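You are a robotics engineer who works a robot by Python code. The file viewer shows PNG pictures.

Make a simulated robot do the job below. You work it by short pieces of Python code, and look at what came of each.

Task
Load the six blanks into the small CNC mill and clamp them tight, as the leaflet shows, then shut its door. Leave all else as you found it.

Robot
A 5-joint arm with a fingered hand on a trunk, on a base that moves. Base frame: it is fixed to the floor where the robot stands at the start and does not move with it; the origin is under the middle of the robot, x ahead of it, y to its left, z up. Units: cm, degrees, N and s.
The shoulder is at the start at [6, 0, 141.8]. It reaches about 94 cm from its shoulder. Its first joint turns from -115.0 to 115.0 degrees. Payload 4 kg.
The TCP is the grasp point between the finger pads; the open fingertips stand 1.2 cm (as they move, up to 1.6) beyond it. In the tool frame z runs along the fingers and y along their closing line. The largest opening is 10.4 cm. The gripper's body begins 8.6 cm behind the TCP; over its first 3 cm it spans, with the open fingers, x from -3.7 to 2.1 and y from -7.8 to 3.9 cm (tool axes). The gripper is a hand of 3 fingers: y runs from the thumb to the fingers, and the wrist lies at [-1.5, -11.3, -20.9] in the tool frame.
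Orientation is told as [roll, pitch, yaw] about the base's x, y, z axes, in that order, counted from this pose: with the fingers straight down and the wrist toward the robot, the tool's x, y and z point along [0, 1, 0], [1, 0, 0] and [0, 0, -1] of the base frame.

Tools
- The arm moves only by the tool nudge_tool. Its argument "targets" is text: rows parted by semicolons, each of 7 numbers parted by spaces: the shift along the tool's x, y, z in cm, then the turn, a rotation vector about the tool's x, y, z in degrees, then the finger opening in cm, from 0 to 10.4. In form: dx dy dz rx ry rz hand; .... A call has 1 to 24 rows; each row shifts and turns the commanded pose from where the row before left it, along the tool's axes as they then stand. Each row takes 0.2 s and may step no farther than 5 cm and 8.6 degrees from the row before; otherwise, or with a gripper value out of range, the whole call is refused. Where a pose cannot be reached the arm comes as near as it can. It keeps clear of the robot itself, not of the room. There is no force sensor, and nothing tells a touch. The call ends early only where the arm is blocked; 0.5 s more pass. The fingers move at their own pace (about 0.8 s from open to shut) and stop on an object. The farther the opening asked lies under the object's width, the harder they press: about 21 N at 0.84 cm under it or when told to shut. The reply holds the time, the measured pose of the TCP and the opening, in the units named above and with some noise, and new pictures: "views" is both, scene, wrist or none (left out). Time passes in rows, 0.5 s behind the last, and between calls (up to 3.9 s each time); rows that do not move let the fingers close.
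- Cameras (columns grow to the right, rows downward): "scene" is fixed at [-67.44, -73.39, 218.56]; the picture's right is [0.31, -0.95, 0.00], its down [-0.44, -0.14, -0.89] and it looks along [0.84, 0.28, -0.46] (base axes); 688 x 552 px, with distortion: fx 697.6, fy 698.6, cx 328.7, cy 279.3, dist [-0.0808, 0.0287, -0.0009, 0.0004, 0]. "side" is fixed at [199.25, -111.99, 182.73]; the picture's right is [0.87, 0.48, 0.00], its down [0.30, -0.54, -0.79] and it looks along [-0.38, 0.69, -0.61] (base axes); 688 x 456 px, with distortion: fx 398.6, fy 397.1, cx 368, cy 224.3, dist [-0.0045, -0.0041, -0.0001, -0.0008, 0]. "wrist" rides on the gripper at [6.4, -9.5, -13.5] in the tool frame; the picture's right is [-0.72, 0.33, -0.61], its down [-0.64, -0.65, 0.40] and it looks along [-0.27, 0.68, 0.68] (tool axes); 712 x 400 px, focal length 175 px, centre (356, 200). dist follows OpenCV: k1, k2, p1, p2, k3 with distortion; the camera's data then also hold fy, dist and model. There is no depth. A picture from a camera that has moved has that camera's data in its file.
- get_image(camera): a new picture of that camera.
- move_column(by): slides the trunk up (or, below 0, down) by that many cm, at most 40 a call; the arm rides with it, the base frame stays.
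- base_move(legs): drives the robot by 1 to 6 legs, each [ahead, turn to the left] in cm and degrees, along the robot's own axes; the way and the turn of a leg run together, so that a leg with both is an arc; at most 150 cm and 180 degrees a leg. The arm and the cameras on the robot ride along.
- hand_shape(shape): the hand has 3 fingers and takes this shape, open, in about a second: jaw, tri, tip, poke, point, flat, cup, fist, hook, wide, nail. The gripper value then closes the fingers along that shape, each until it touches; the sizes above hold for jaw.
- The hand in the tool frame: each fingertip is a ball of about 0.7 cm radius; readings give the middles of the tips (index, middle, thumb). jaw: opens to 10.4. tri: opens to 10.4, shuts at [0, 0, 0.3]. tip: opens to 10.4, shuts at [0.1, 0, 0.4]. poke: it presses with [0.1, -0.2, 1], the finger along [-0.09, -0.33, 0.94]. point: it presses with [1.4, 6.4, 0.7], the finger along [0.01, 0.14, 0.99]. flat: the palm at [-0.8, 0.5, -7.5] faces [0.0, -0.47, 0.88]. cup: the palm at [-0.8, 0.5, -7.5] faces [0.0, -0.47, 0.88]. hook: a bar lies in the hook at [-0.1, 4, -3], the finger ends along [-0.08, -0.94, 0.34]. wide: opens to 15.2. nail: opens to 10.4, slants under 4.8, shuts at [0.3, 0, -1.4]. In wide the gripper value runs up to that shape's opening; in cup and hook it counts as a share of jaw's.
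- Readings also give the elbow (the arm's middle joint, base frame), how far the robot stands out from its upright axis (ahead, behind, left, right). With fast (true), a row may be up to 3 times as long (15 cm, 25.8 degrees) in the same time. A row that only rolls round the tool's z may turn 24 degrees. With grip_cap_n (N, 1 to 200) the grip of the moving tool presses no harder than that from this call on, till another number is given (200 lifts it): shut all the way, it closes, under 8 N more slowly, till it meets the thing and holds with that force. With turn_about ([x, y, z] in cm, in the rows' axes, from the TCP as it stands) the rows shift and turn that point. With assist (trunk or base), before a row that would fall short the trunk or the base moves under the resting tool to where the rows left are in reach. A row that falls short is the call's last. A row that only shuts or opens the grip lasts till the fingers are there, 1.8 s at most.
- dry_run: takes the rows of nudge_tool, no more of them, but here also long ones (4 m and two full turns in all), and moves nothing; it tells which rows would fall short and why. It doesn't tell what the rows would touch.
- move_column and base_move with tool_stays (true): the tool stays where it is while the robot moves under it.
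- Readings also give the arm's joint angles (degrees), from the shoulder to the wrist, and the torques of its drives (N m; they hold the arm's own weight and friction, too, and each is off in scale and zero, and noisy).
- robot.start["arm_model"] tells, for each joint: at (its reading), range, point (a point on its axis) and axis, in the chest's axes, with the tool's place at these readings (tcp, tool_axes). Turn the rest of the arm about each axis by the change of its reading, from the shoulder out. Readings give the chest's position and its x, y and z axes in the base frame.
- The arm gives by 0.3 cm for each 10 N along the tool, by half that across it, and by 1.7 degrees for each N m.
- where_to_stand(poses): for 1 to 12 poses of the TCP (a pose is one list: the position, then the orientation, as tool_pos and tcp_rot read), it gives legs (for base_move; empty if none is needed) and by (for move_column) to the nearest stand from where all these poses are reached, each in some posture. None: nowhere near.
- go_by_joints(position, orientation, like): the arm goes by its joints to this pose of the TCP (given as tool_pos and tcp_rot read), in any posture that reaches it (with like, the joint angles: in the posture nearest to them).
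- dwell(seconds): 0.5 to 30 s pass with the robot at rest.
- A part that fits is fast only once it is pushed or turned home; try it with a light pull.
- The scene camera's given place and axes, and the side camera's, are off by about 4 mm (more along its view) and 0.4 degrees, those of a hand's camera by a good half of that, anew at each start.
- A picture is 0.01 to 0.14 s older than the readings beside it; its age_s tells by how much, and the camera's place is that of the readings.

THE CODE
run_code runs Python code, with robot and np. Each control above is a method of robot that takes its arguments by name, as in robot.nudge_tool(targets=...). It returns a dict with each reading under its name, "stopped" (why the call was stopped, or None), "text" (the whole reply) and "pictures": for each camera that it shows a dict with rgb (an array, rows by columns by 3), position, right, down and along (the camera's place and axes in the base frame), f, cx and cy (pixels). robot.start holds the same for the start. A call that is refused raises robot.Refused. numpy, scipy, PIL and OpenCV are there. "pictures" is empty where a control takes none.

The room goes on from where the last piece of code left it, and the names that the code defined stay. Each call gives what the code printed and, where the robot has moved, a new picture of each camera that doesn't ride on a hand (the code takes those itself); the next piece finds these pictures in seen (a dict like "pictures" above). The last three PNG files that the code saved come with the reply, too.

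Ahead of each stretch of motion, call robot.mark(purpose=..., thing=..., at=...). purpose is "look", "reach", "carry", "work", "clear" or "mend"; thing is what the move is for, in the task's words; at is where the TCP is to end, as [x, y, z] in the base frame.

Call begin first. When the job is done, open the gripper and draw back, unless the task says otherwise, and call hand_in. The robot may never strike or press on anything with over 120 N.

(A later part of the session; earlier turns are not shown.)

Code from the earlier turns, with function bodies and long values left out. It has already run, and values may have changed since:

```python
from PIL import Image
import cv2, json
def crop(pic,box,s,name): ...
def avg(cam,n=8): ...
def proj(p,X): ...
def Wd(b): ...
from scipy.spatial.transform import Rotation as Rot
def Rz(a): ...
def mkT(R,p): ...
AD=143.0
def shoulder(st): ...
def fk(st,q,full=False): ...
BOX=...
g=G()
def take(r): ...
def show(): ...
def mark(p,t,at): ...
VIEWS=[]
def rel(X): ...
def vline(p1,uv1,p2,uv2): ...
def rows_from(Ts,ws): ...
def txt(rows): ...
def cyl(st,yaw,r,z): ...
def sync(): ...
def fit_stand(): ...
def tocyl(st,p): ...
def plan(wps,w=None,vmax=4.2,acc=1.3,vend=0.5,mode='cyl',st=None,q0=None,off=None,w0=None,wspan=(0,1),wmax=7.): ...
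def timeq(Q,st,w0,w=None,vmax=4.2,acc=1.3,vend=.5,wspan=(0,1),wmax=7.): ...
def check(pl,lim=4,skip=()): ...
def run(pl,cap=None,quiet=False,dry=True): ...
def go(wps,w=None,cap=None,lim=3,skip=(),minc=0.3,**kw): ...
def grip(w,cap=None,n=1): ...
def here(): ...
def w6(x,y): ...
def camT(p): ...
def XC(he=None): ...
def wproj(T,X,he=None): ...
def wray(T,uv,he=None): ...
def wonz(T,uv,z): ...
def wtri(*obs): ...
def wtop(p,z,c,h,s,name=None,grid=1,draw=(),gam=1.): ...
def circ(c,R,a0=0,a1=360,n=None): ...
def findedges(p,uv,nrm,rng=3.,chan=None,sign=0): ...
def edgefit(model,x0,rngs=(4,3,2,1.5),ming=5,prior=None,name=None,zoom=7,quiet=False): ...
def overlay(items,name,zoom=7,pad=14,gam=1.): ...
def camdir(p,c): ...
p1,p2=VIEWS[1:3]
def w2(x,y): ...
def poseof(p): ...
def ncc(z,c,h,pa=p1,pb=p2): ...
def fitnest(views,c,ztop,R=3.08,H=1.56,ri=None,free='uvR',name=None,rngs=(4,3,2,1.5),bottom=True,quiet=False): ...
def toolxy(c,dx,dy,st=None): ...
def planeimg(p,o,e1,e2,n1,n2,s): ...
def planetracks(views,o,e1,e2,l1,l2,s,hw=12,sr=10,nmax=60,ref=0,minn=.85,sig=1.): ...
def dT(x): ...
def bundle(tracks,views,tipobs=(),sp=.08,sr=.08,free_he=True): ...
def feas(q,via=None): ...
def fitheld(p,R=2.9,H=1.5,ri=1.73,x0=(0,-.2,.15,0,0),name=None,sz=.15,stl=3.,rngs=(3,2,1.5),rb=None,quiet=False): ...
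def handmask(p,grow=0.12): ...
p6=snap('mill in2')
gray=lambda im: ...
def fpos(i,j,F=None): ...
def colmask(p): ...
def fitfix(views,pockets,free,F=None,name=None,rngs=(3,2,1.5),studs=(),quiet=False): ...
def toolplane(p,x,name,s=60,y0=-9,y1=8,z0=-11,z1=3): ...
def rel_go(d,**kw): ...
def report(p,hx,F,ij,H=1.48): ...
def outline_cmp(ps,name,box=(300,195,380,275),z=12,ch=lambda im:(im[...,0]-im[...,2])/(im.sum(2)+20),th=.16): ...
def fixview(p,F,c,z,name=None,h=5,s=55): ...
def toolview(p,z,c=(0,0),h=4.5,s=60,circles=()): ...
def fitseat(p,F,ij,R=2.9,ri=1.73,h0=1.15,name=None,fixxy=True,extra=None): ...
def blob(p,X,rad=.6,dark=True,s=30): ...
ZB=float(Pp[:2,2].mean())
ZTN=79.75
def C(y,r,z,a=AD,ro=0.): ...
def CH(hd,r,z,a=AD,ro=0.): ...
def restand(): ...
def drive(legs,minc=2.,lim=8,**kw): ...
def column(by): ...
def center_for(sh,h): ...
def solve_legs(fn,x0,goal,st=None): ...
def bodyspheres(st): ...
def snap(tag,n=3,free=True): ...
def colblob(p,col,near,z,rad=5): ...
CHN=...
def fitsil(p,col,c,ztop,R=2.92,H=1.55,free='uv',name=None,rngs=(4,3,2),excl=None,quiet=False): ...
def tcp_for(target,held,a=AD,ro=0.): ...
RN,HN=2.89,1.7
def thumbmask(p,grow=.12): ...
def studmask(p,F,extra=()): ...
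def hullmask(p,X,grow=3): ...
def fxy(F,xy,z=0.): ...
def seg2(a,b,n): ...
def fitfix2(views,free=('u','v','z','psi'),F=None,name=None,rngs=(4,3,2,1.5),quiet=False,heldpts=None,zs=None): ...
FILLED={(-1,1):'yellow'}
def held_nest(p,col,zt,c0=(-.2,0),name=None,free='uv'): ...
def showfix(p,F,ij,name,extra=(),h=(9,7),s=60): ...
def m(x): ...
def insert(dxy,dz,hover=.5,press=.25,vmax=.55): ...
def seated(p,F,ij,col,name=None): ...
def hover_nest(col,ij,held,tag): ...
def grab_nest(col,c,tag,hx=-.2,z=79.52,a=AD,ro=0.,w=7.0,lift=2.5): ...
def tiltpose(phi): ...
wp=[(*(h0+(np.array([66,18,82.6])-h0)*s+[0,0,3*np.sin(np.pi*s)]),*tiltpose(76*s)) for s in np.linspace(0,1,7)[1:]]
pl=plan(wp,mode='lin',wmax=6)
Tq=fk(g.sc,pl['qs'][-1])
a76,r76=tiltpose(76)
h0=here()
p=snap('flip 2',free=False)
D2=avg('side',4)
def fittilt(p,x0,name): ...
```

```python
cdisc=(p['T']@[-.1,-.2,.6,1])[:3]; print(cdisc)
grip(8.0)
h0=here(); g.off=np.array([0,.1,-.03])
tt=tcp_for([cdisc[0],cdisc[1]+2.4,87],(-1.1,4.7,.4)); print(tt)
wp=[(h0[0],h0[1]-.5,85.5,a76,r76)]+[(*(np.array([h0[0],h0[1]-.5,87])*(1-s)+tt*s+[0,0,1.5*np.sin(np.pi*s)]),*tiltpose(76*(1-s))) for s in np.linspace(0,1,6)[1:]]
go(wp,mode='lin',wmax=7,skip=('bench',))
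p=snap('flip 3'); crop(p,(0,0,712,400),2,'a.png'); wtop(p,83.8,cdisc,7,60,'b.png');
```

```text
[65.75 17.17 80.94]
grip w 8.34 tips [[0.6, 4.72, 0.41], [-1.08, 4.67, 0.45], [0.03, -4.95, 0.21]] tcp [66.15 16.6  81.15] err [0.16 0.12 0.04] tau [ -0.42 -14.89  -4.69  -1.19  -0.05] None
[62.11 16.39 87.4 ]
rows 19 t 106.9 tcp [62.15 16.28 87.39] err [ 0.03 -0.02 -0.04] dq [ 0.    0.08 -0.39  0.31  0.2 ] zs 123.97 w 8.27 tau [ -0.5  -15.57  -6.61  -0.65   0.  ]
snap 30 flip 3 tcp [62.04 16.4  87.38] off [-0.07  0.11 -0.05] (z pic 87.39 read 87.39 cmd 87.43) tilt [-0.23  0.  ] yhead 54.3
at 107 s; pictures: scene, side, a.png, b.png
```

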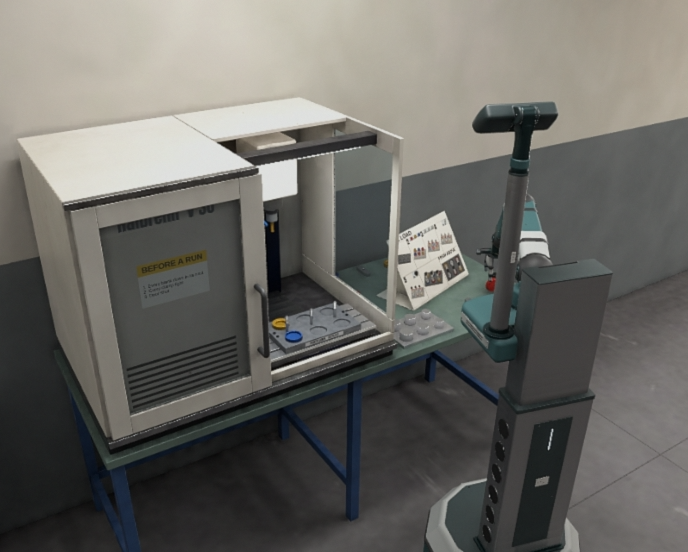

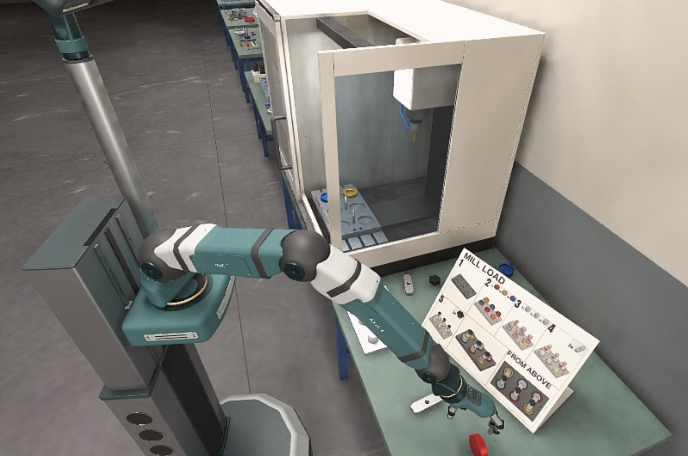

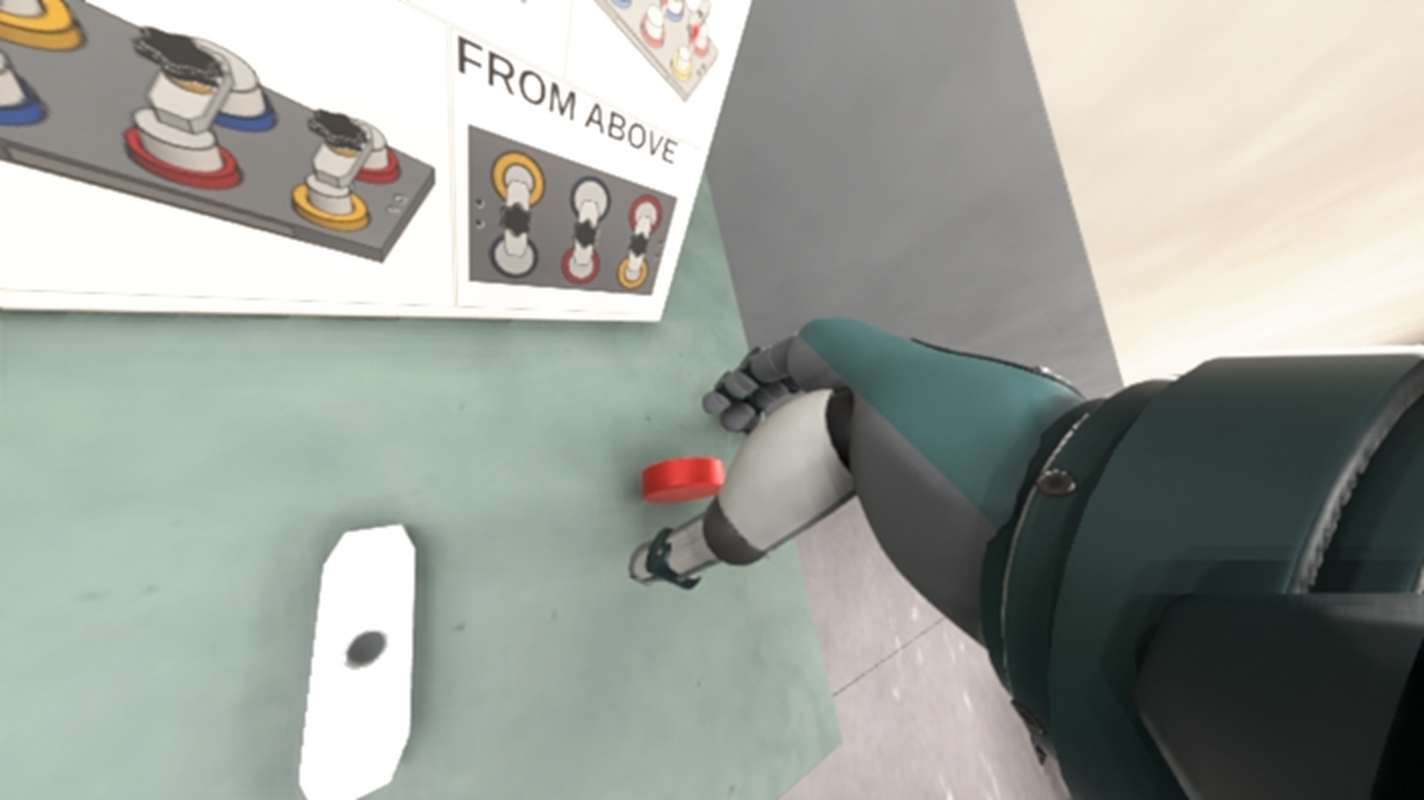

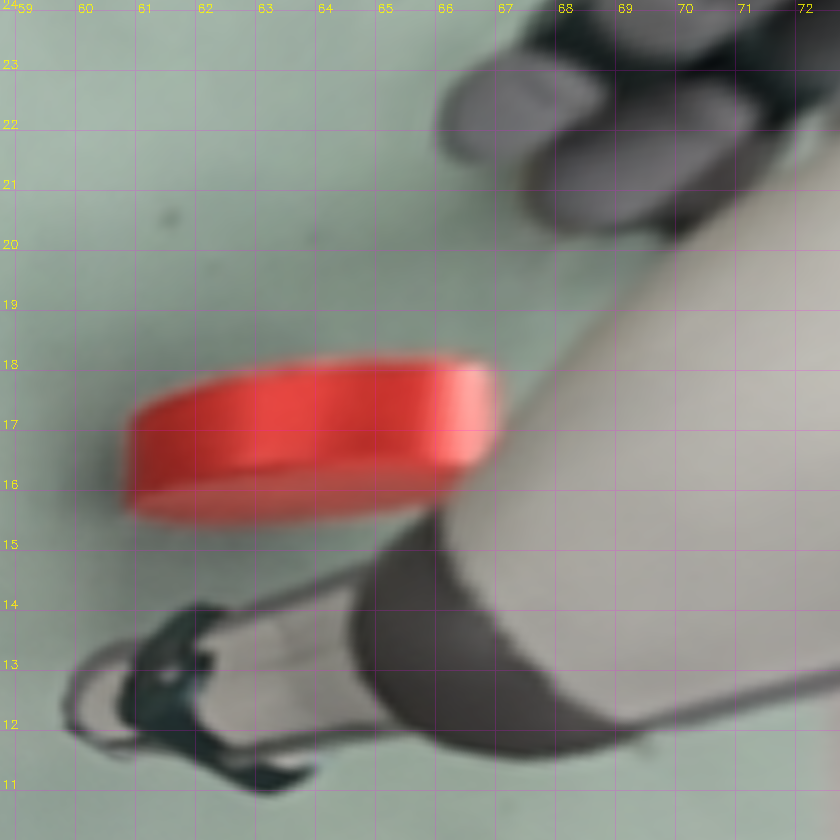

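```python
h0=here()
go([(h0[0],h0[1]+.15,83.6),(h0[0],h0[1]-.3,83.5),(h0[0],h0[1]-3.,83.4)],mode='lin',vmax=.9,skip=('bench',))
p=snap('flip 4'); crop(p,(0,0,712,400),2,'a.png')
```

```text
rows 8 t 109.0 tcp [62.27 13.47 83.44] err [ 0.16  0.17 -0.01] dq [-0.06  0.   -0.21  0.01  0.1 ] zs 123.97 w 8.27 tau [ -0.76 -15.24  -6.08  -0.62   0.  ]
snap 31 flip 4 tcp [62.24 13.5  83.4 ] off [ 0.12  0.21 -0.05] (z pic 83.39 read 83.44 cmd 83.45) tilt [0.02 0.08] yhead 53.0
at 109 s; pictures: scene, side, a.png
```

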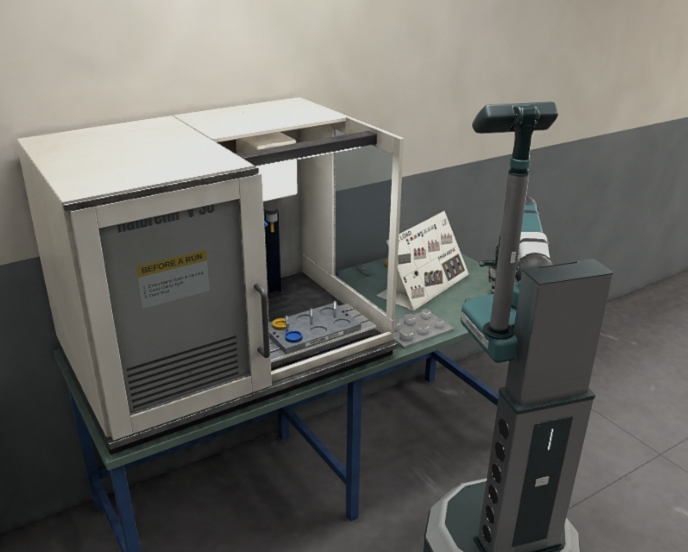

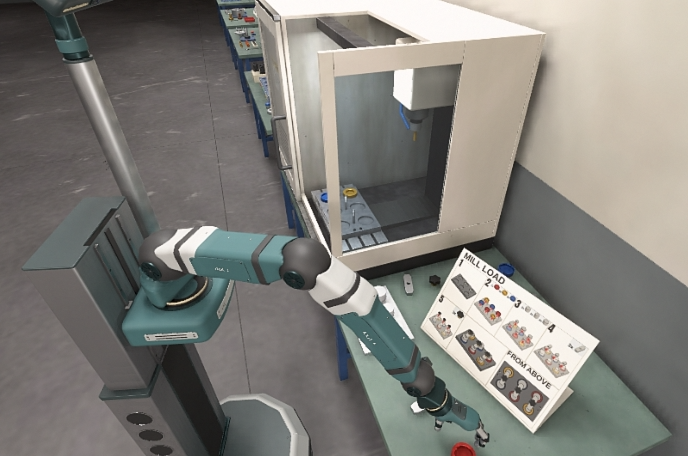

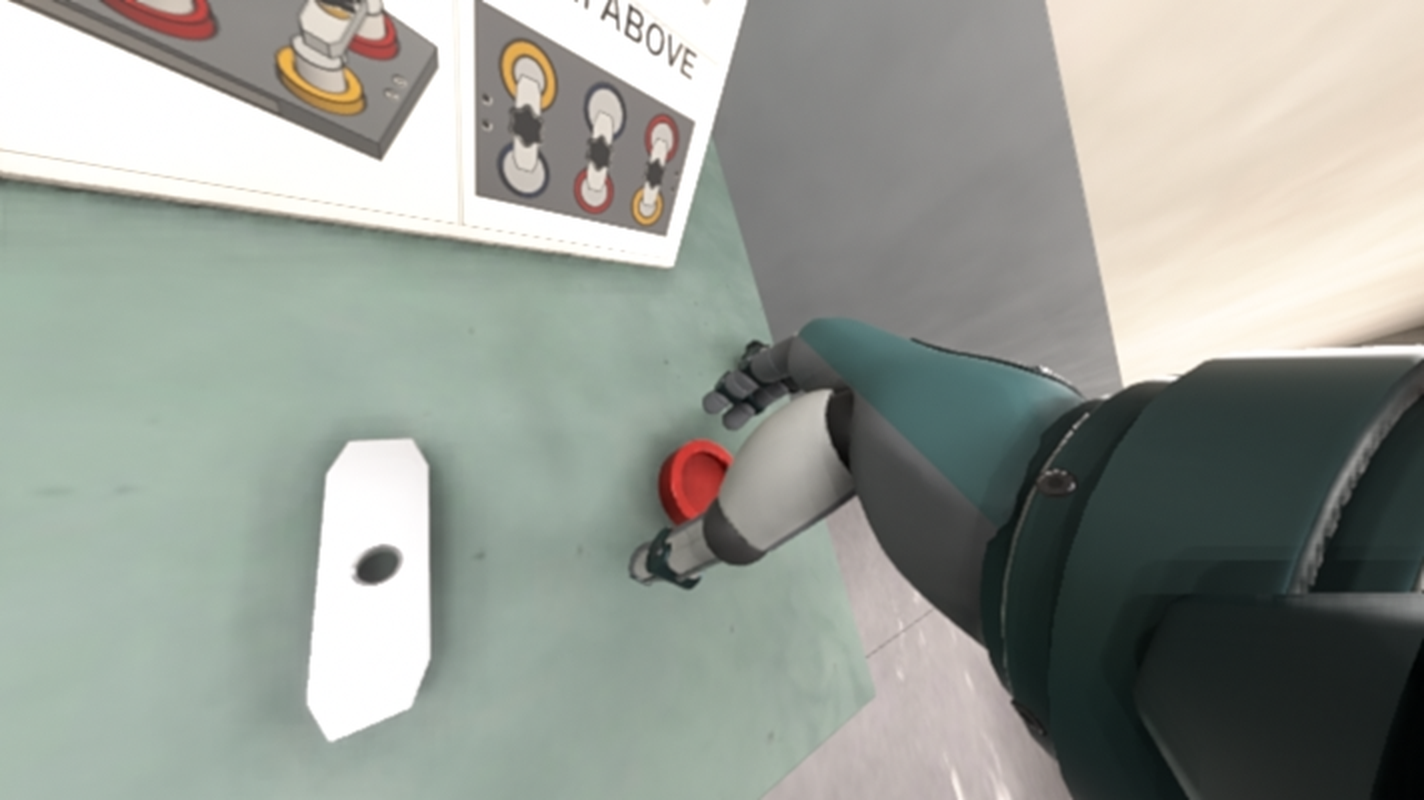

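```python
p['mask']=thumbmask(p); xr=fitsil(p,'red',(65.6,13.4),ZTN,R=RN,H=HN,rngs=(8,6,4,3,2)); p.pop('mask')
mark('reach','red nest',[*xr[:2],79.5])
def grab_nest(col,c,tag,hx=-.2,z=79.5,a=AD,ro=0.,w=7.0):
    t=tcp_for([c[0],c[1],z],(hx,-.1,0),a,ro)
    go([(*(t+[0,0,2.2]),a,ro),(*t,a,ro)],w=w,skip=('bench',),vmax=2.2,wspan=(.6,1))
    grip(3.5,cap=18); p=snap(tag+' held'); zt=p['T'][2,3]-ZTN
    h=held_nest(p,col,zt,name='c.png'); print('held',h,'by tips y',(g.tips[:2,1].mean()+.08+g.tips[2,1])/2)
    assert 4.6<g.w<5.5
    return p,h
prh,held=grab_nest('red',xr,'R1')
g.hold=None
def run(pl,cap=None,quiet=False,dry=True):
    qs,ws=pl['qs'],pl['ws']; rows=rows_from([fk(pl['st'],q) for q in qs],ws); n=len(rows); k=int(np.ceil(n/24)); cuts=np.linspace(0,n,k+1).round().astype(int)
    if dry and k>1:
        idx=np.linspace(0,n,24).round().astype(int); d=robot.dry_run(targets=txt(rows_from([fk(pl['st'],qs[i]) for i in idx],[g.wc]*24)))['text']
        if not d.startswith('every row'): raise RuntimeError('dry: '+d)
    for a,b in zip(cuts[:-1],cuts[1:]):
        if dry:
            d=robot.dry_run(targets=txt(rows[a:b]))['text']
            if not d.startswith('every row'): raise RuntimeError('dry: '+d)
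        kw={} if cap is None else dict(grip_cap_n=cap)
        r=robot.nudge_tool(targets=txt(rows[a:b]),**kw); take(r); g.qc=qs[b].copy(); g.wc=float(ws[b-1])
        if r['stopped'] or 'short' in r['text']:
            print(r['text']); show(); raise RuntimeError('stopped')
        if g.hold and abs(g.w-g.hold)>.5: show(); raise RuntimeError('grip changed')
    g.err=g.T[:3,3]-fk(g.sc,g.qc)[:3,3]
    if not quiet: print('rows',n,'t',r['time'],'tcp',g.T[:3,3],'err',g.err,'zs %.2f'%g.st[3],'w',g.w,'tau',g.tau)
g.hold=g.w
mark('carry','red nest',fpos(0,-1)+[0,0,1.2])
g.off=np.array([-.05,.05,-.08])
h=tocyl(g.sc,here()); t=tcp_for(fpos(0,-1)+[0,0,HN+.8],held); ht=tocyl(g.sc,t)
pl=plan([C(h[0],h[1]-.3,83),C(h[0]+6,60,91),CH(88,44,97),CH(118,38.5,100),CH(131,47,101),C(ht[0],ht[1]-6,100.5),C(ht[0],ht[1]-.3,98),t]); print(len(pl['ws']),check(pl,6,('bench','plate')))
run(pl)
pr2,Fr,held,d=hover_nest('red',(0,-1),held,'R1')
```

```text
fit [66.06 13.58] sd [0.02 0.02] n [11, 17] med 0.13
rows 5 t 110.6 tcp [66.04 13.59 79.57] err [0.2  0.01 0.02] dq [-0.02  0.02 -0.28  0.25  0.  ] zs 123.97 w 7.39 tau [ -0.51 -16.22  -6.    -0.81   0.02]
grip w 4.94 tips [[0.67, 3.03, 0.44], [-1.19, 3.0, 0.46], [-0.06, -3.55, 0.3]] tcp [66.04 13.59 79.55] err [0.2  0.01 0.  ] tau [ -0.48 -16.55  -6.4   -0.8    0.01] None
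snap 32 R1 held tcp [65.88 13.7  79.54] off [ 0.04  0.12 -0.01] (z pic 79.57 read 79.55 cmd 79.55) tilt [-0.1   0.02] yhead 50.7
held [-0.18 -0.2  -0.21] by tips y -0.22750000000000004
30 {'rwall': (4.6, 'fing', 19), 'post': (3.6, 'palm', 20)}
rows 30 t 120.1 tcp [-25.3    7.05  94.7 ] err [-0.06 -0.07 -0.07] zs 123.97 w 4.81 tau [ -0.43 -15.31  -6.57  -0.79   0.01]
snap 33 R1 hover tcp [-25.41   7.06  94.71] off [-0.17 -0.07 -0.06] (z pic 94.72 read 94.70 cmd 94.77) tilt [-0.16 -0.04] yhead 132.5
[[0.53, 2.86, 0.35], [-1.17, 2.97, 0.44], [-0.06, -3.55, 0.3]]
fix {'u': -25.18, 'v': 11.99, 'z': 92.47, 'psi': 0.13}
fix {'u': -25.18, 'v': 11.96, 'z': 92.46}
held [-0.12 -0.31 -0.21]
top - pocket [ 0.06 -0.34  2.45] [ 0.04 -0.31  2.46]
at 120 s; pictures: scene, side, c.png, a.png, b.png
```

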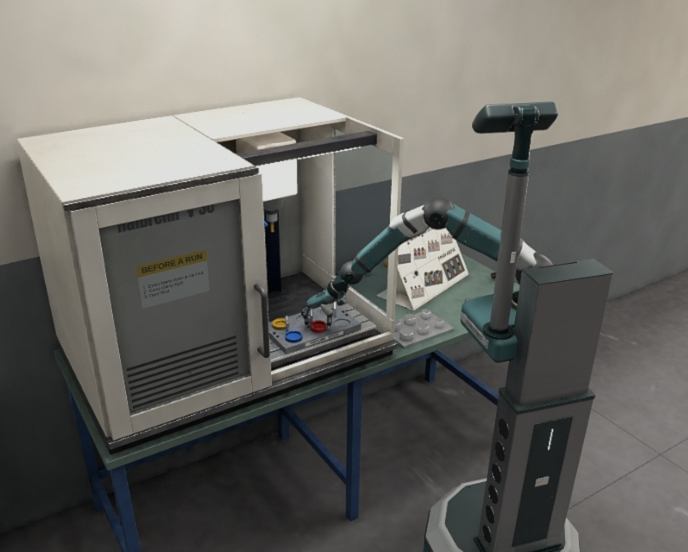

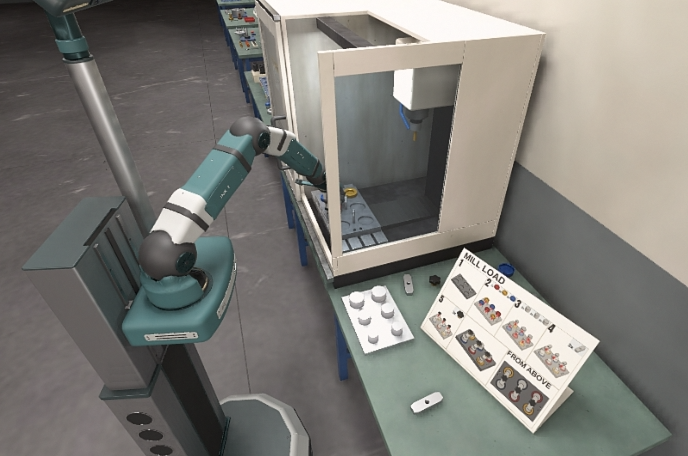

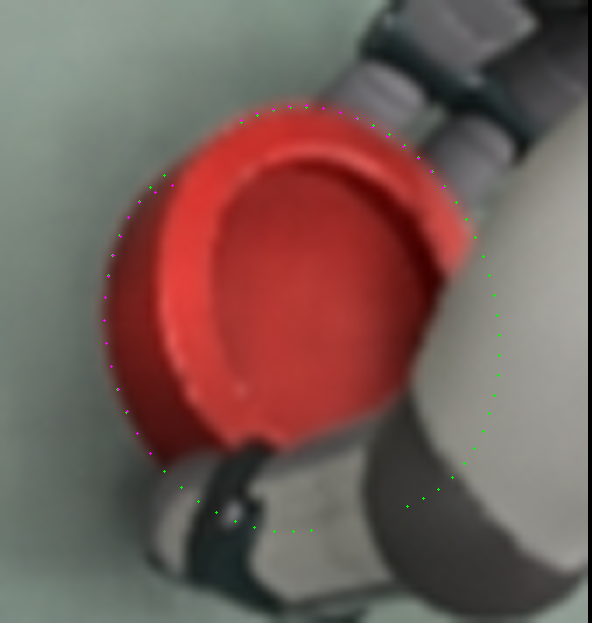

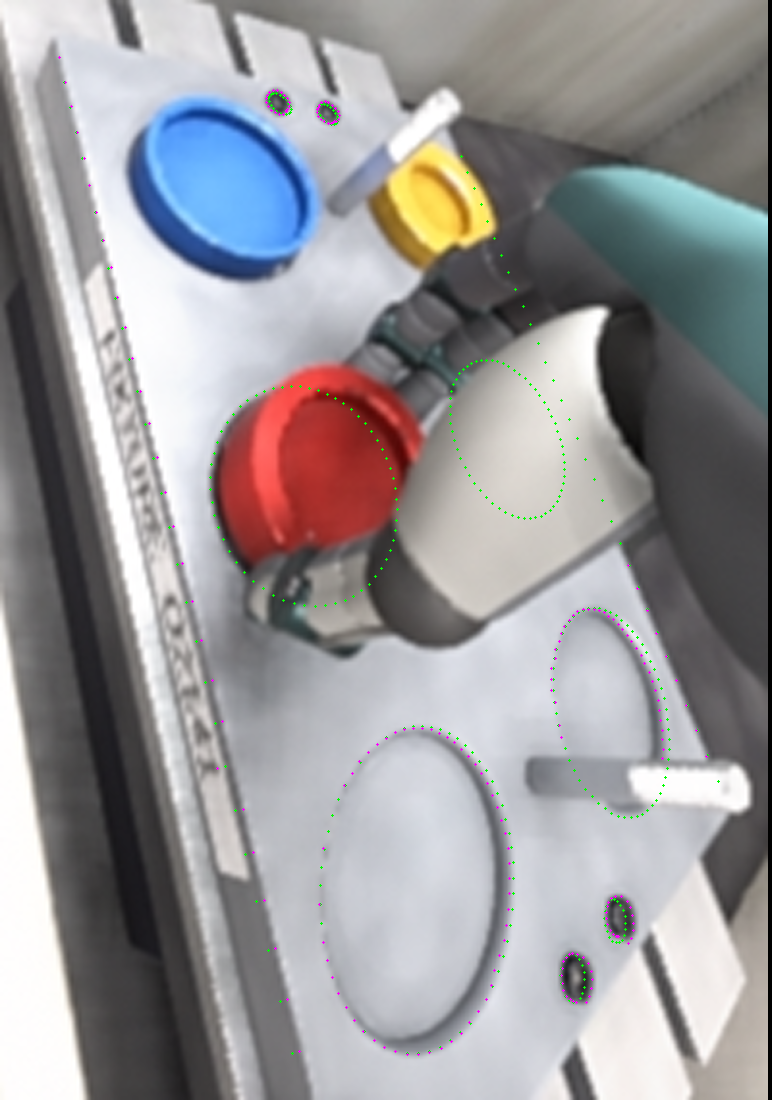

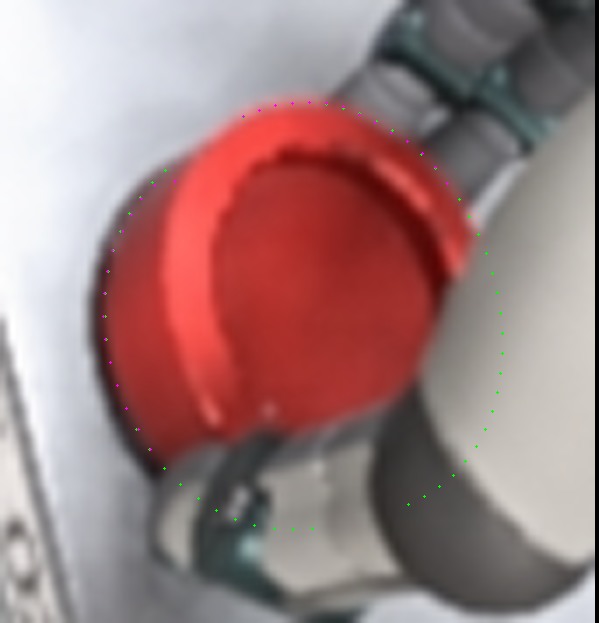

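```python
insert((-.05,.24),1.12,press=.15)
p=snap('R1 in',free=False); print(g.tips.tolist()); F=fitfix2([p],('u','v','z')); print('tcp - pocket',p['T'][:3,3]-fpos(0,-1,F)); i1=seated(p,F,(0,-1),'red')
g.hold=None
if (p['T'][2,3]-F['z'])<1.35:
    grip(6.6); p=snap('R1 released',free=False); F=fitfix2([p],('u','v','z')); i2=seated(p,F,(0,-1),'red'); Image.fromarray(np.hstack([i1,i2])).save('a.png')
else: Image.fromarray(i1).save('a.png')
```

```text
rows 3 t 120.9 tcp [-25.18   7.22  93.9 ] err [ 0.11 -0.14  0.4 ] zs 123.98 w 4.81 tau [ -1.53 -12.63  -4.17   0.     0.01]
snap 34 R1 in tcp [-25.33   7.21  93.85] off [-0.05 -0.16  0.35] (z pic 93.83 read 93.90 cmd 93.50) tilt [-0.24  0.15] yhead 132.3
[[0.53, 2.86, 0.35], [-1.17, 2.97, 0.44], [-0.06, -3.55, 0.3]]
fix {'u': -25.14, 'v': 11.86, 'z': 92.53}
tcp - pocket [-0.23  0.07  1.32]
far rim height if centred 1.45 [0.03 0.  ]
grip w 6.43 tips [[0.51, 3.91, 0.4], [-1.15, 3.88, 0.43], [0.06, -3.92, 0.34]] tcp [-25.19   7.19  93.88] err [ 0.1  -0.18  0.38] tau [ -0.43 -13.26  -5.39  -0.69   0.01] None
snap 35 R1 released tcp [-25.26   7.14  93.83] off [ 0.03 -0.23  0.33] (z pic 93.80 read 93.88 cmd 93.50) tilt [-0.   -0.02] yhead 132.4
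fix {'u': -25.1, 'v': 11.89, 'z': 92.51}
far rim height if centred 1.25 [0. 0.]
at 122 s; pictures: scene, side, a.png
```

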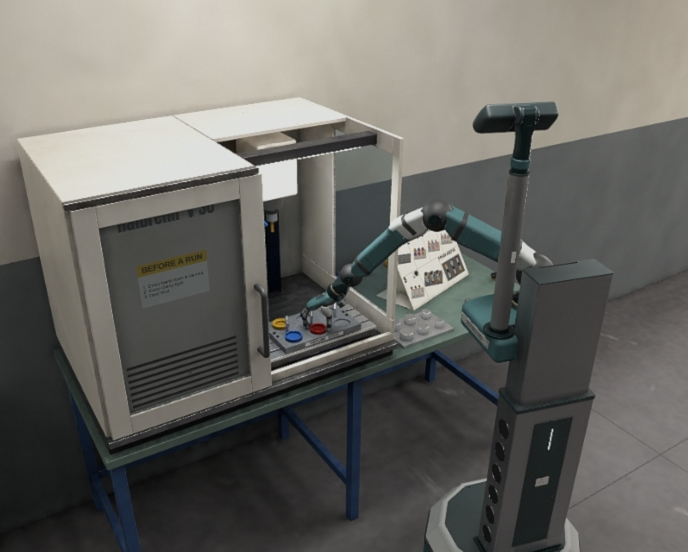

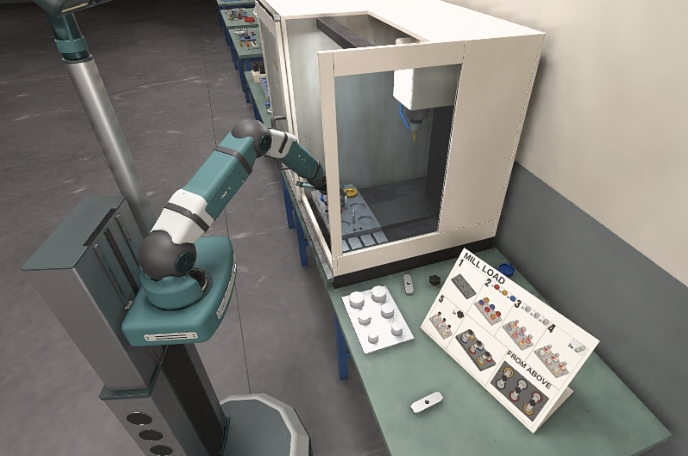

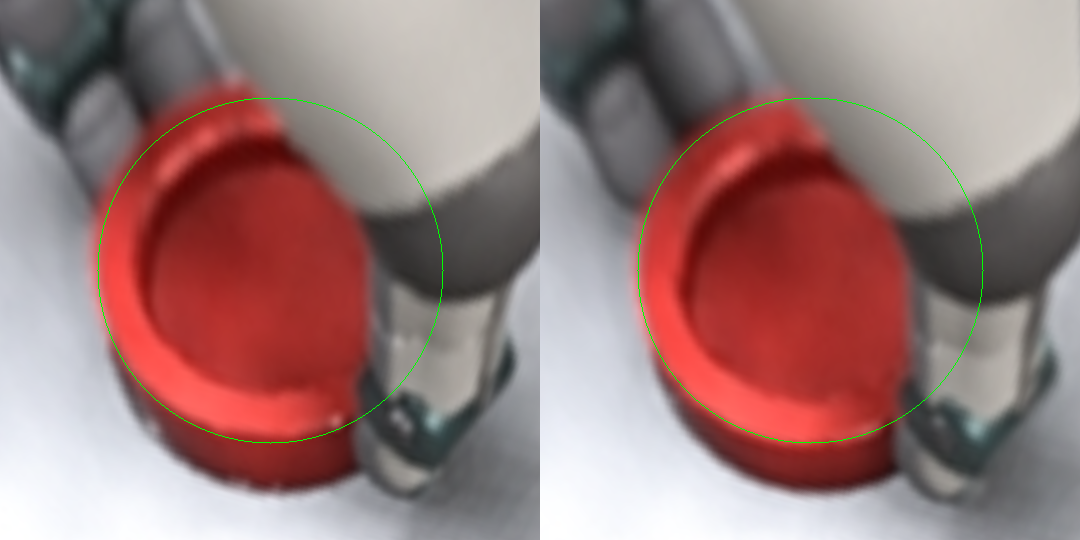

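```python
FILLED[(0,-1)]='red'
D2=avg('side',4); S2=avg('scene',4)
def robpts(P): return Wd(np.array(P,float)@Rz(g.sc[2]).T+[g.sc[0],g.sc[1],0])
def drawbox(p,box,col,im,z,o):
    x0,x1,y0,y1,z0,z1=box; V=np.array([[x,y,zz] for x in (x0,x1) for y in (y0,y1) for zz in (z0,z1)]); uv=(proj(p,robpts(V))-o+.5)*z
    for i in range(8):
        for j in range(i):
            if bin(i^j).count('1')==1: cv2.line(im,tuple(uv[i].astype(int).tolist()),tuple(uv[j].astype(int).tolist()),col,1)
zs=g.sc[3]
for p,o,hi,nm in ((D2,(10,150),(320,456),'a.png'),(S2,(420,230),(640,552),'b.png')):
    im=cv2.resize(p['rgb'][o[1]:hi[1],o[0]:hi[0]],None,fx=3.5,fy=3.5,interpolation=cv2.INTER_CUBIC); im=(255*(im/255.)**.7).astype(np.uint8)
    drawbox(p,(-10,17,-12,24,zs-19,zs-11),(255,0,255),im,3.5,np.array(o)); drawbox(p,(-20,-4,-14,14,25,92),(255,255,0),im,3.5,np.array(o))
    Image.fromarray(im).save(nm)
print(proj(D2,Wd(shoulder(g.sc))),proj(S2,Wd(shoulder(g.sc))))
crop(p6,(450,320,540,400),10,'c.png')
for uv in ((500,387),(478,352)): print(wonz(p6['T'],uv,79.5))
```

```text
[168.49 251.65] [540.31 271.96]
[[41.13 58.04 79.5 ]]
[[27.48 57.79 79.5 ]]
at 122 s; pictures: a.png, b.png, c.png
```

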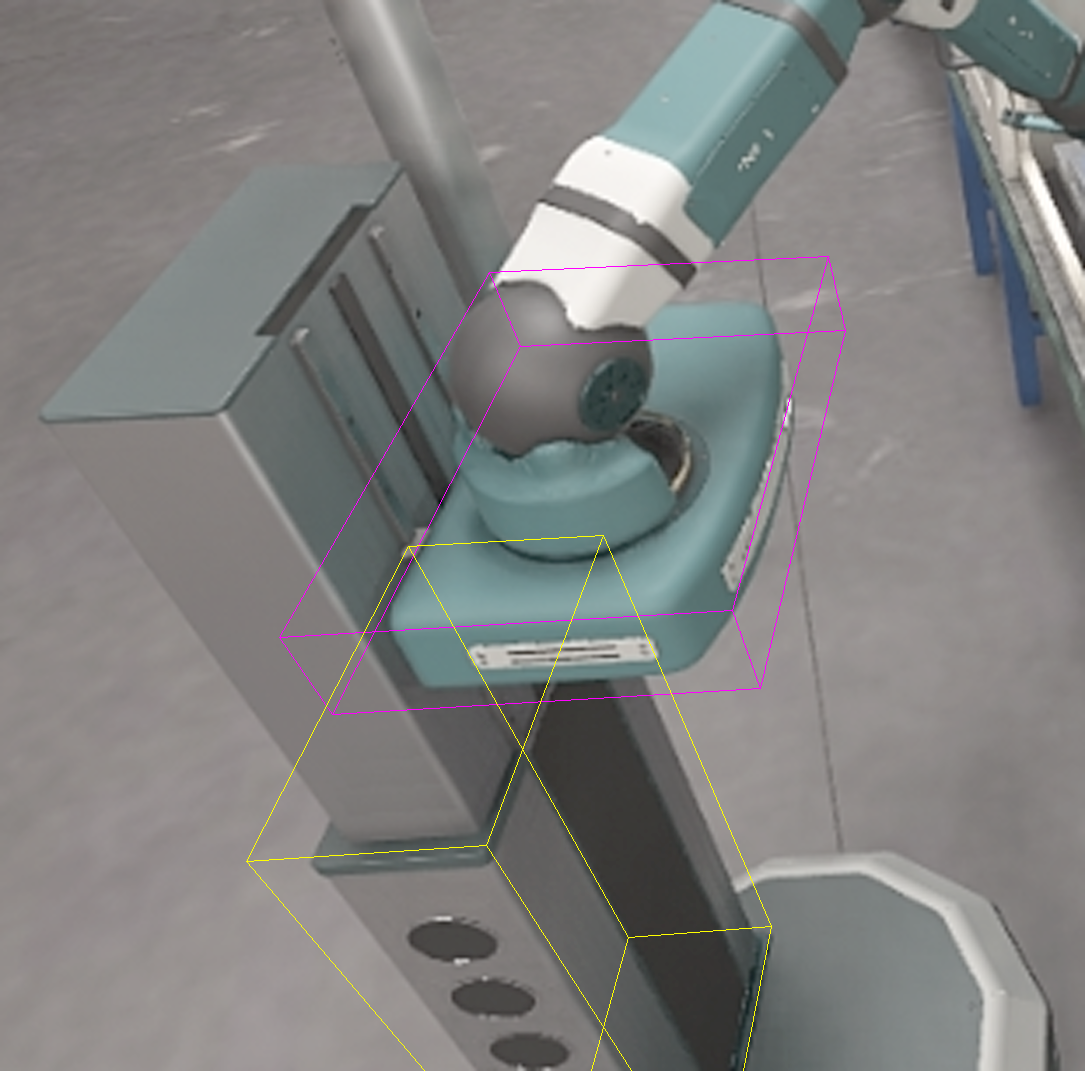

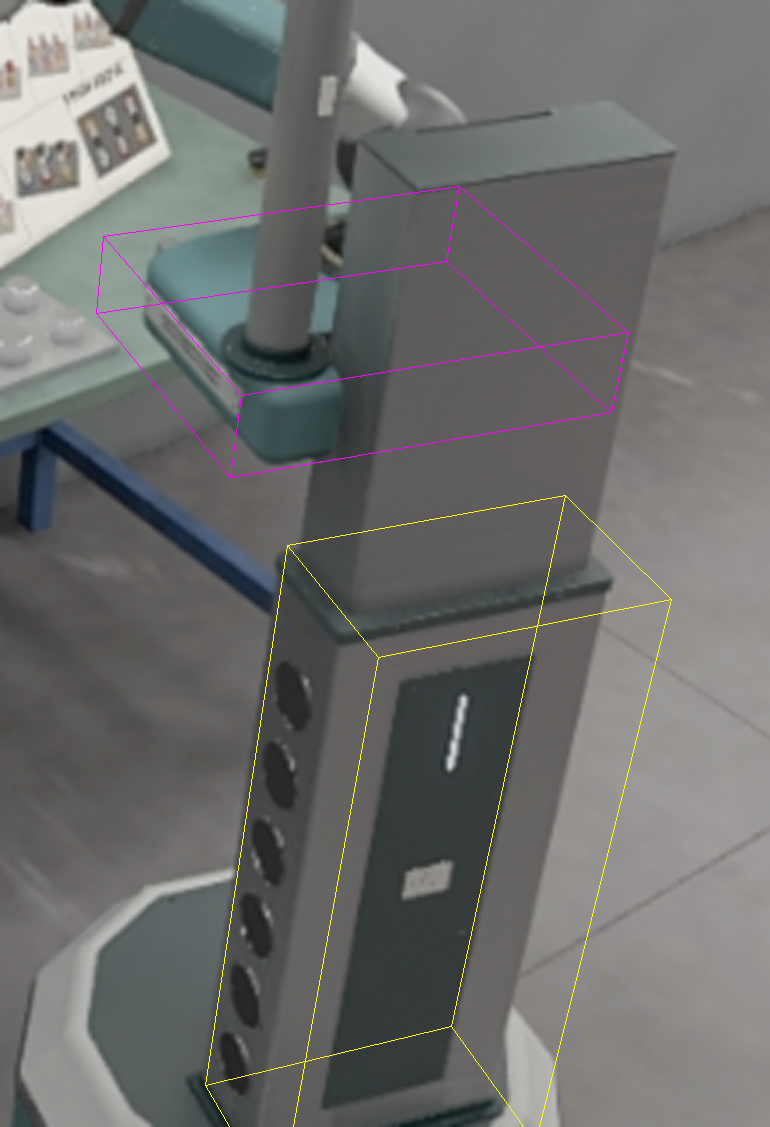

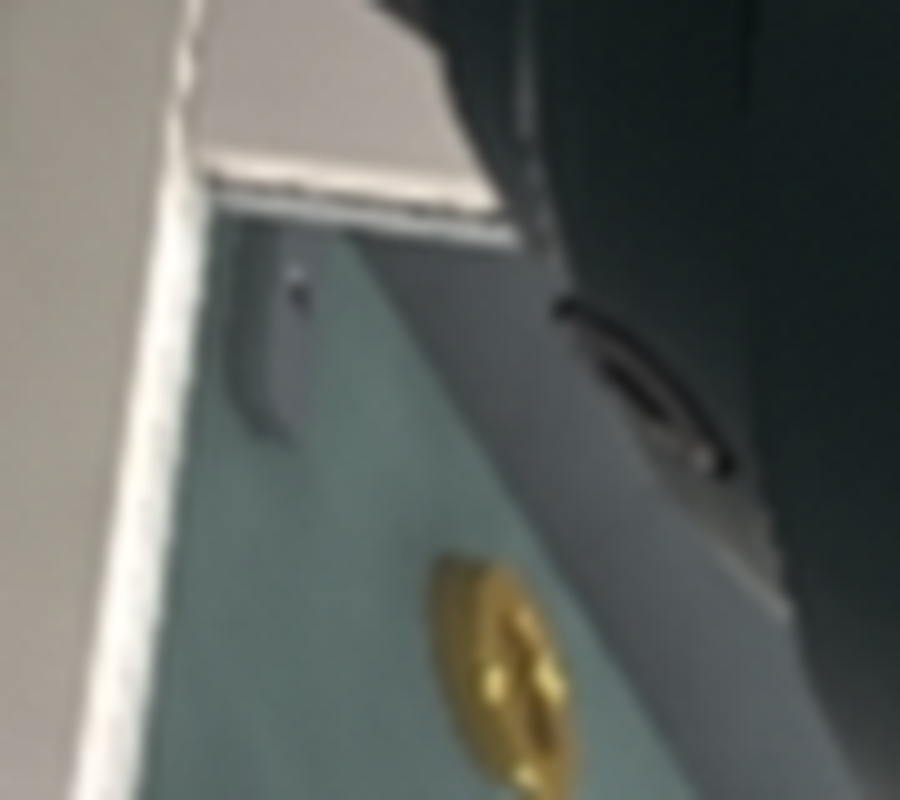

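```python
def bodyspheres(st):
    out=[];R=Rz(st[2]);c=np.array([st[0],st[1],0.])
    for a in np.arange(0,360,10): out.append(('base',c+R@[29.6*np.cos(np.radians(a)),29.6*np.sin(np.radians(a)),15],3))
    for x in (-14.5,-10,-5):
        for y in np.linspace(-12,12,7): out.append(('col',c+R@[x,y,75],1.8))
    for x in (-6,0,6,12):
        for y in np.linspace(-7,19.5,7): out.append(('chest',c+R@[x,y,st[3]-15],4.5))
    for z in (0,20,40): out.append(('mast',c+R@[-7,19,st[3]+z],4))
    return out
BOX['wall']=(-300,300,66.3,90,0,300)
mark('reach','blue nest',[14.6,61.6,79.5])
g.off=np.array([-.05,.05,-.08]); h=tocyl(g.sc,here())
pl=plan([C(h[0],h[1]-.2,97.5),C(h[0]-.3,h[1]-7,101.5),CH(131,47,102),CH(118,38.5,103),CH(88,41,104)],w=7.6,wspan=(.3,.8)); print(len(pl['ws']),check(pl,6,('bench','plate')))
run(pl); column(131-g.sc[3])
goal=center_for((27.5,-1),90); legs=solve_legs(lambda x:[[x[0],x[1]],[18,x[2]]],[25,0,15],goal)
drive(legs)
p=snap('deep 1'); crop(p,(0,0,712,400),2,'a.png'); wtop(p,79.0,(25,52),(27,19),22,'b.png',grid=5);
```

```text
18 {'post': (3.0, 'fing', 8), 'rwall': (3.6, 'fing', 9)}
rows 18 t 126.5 tcp [ 23.44  -1.25 104.  ] err [-0.03 -0.02 -0.08] zs 124.04 w 7.73 tau [-0.1  -6.81 -4.58 -0.71 -0.02]
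zs 130.9 None dq [ 0.02  0.05 -0.2   0.25 -0.1 ]
legs [[23.7, 4.2], [18.0, 11.0]] near {'post': (3.1, 'chest', 23), 'rwall': (3.1, 'chest', 23), 'leg1': (3.6, 'base', 23), 'leaf': (7.5, 'fing', 17), 'bench': (7.3, 'col', 23)}
stand [ 27.37  -6.6   90.51 131.01] shoulder [ 27.32  -0.6  131.01] d [ 0.07  0.16 -0.11] dq [ 0.02  0.05 -0.3   0.25 -0.1 ]
snap 36 deep 1 tcp [ 17.68  39.29 110.95] off [-0.    0.09 -0.13] (z pic 110.89 read 110.96 cmd 111.08) tilt [ 0.1  -0.17] yhead 101.6
at 131 s; pictures: scene, side, a.png, b.png
```

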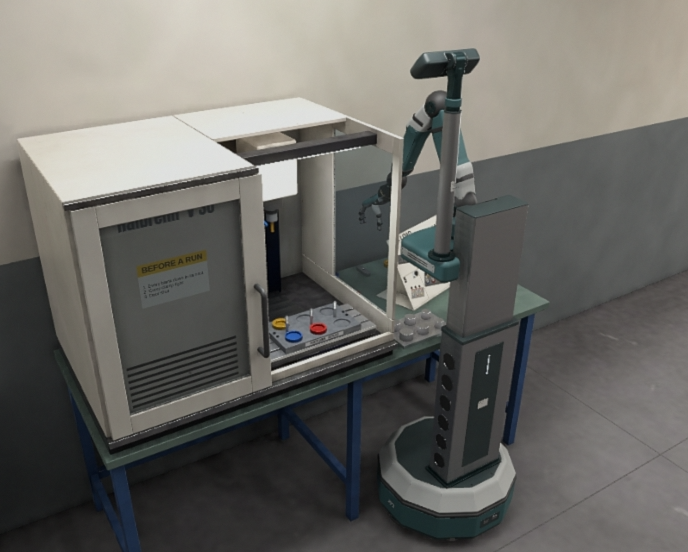

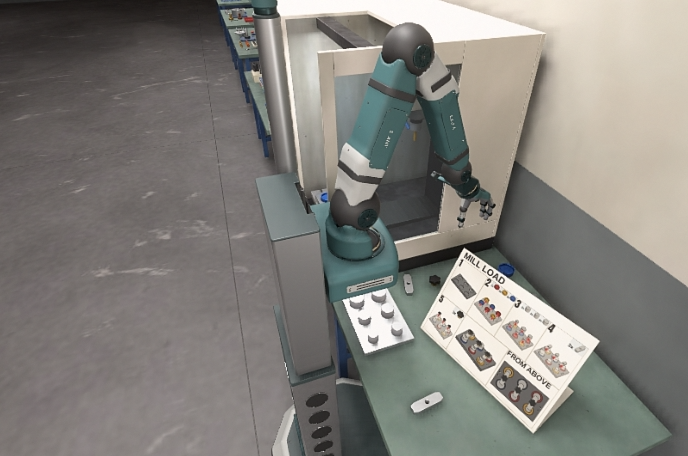

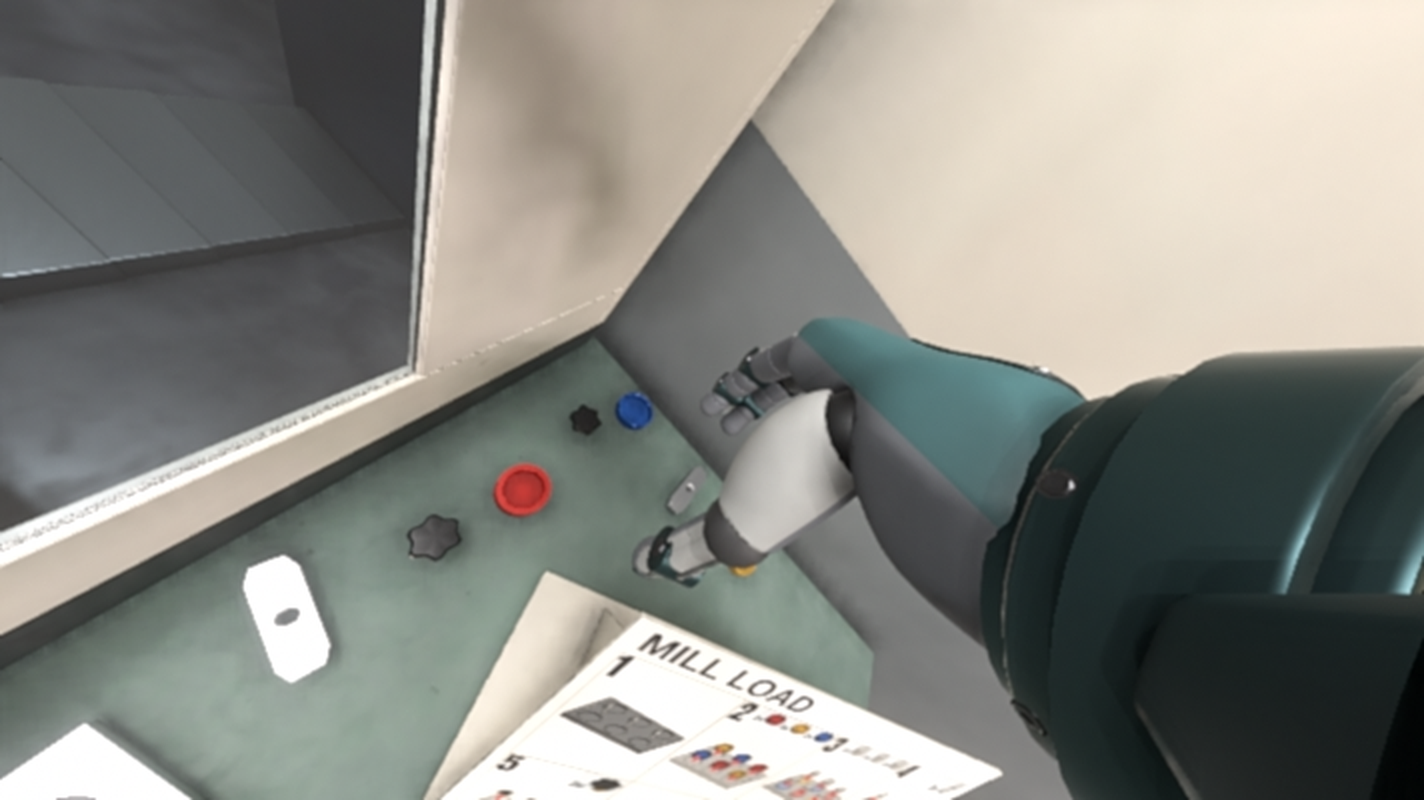

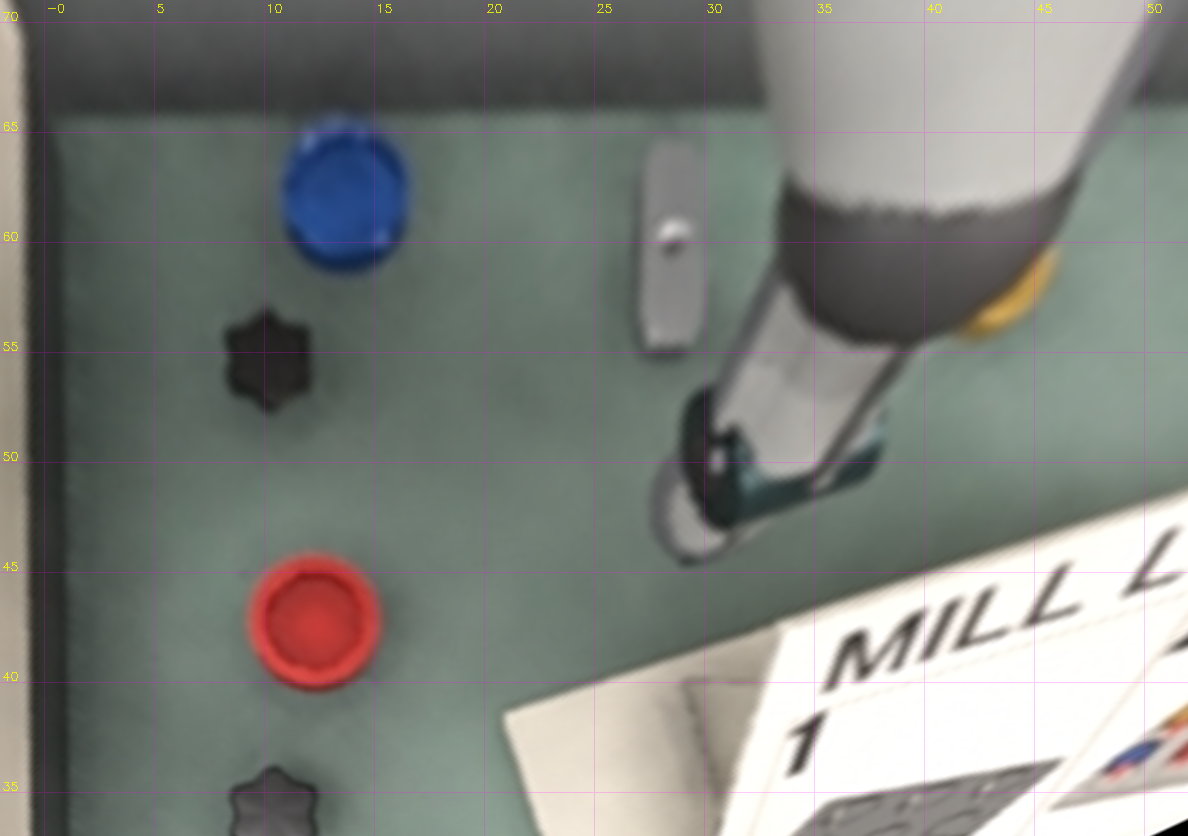

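```python
pd1=p
A=[];b=[]
for v,uvs in ((pd1,[(752,122),(908,335)]),(p1,[(878,0),(1098,398)]),(VIEWS[0],[(622,0),(838,315)]),(p2,[(1042,0),(1122,392)]),(VIEWS[21],[(1025,0),(1096,355)])):
    o,d=wray(v['T'],[w2(*q) for q in uvs]); n=np.cross(d[0],d[1]); n/=np.linalg.norm(n); A.append(n); b.append(n@(o-[30,0,0])); print(n)
A=np.array(A);b=np.array(b); x=np.linalg.lstsq(A[:,1:],b,rcond=None)[0]; print('wall v,z',x,A[:,1:]@x-b)
print('bench back',wonz(pd1['T'],[w2(598,338),w2(660,412),w2(874,655)],ZB))
print('mill plinth',wonz(pd1['T'],[w2(594,337),w2(300,500),w2(0,668)],ZB))
print('leaf TL',wtri((pd1,w2(642,613)),(VIEWS[0],w6(795,82))),'TR',wtri((pd1,w2(1002,773)),(p1,w2(842,127)),(VIEWS[24],w2(786,48))))
xb=fitsil(pd1,'blue',(13.6,61.7),ZTN,R=RN,H=HN,rngs=(3,2)); xr2=fitsil(pd1,'red',(12.3,42.5),ZTN,R=RN,H=HN,rngs=(3,2))
wtop(pd1,79.2,(12,30),(12,10),50,'a.png',grid=1);
toolplane(VIEWS[22],.6,'b.png',y0=-2,y1=14,z0=-9,z1=5)
```

```text
[ 0.   -0.24 -0.97]
[-0.01  0.07 -1.  ]
[-0.01  0.23 -0.97]
[-0.01  0.29 -0.96]
[-0.    0.28 -0.96]
wall v,z [ 68.34 115.08] [-0.01  0.01  0.03  0.11 -0.14]
bench back [[ 0.78 66.86 78.04]
 [16.7  66.48 78.04]
 [79.12 66.96 78.04]]
mill plinth [[ 0.33 66.37 78.04]
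 [ 0.73 29.52 78.04]
 [ 0.96 15.77 78.04]]
leaf TL (array([ 22.25,  34.8 , 104.6 ]), [0.06, 0.06]) TR (array([ 62.49,  47.62, 104.48]), [0.08, 0.19, 0.12])
fit [13.71 62.25] sd [0.06 0.09] n [33, 24] med 0.46
fit [12.28 42.77] sd [0.02 0.05] n [33, 24] med 0.36
at 131 s; pictures: a.png, b.png
```

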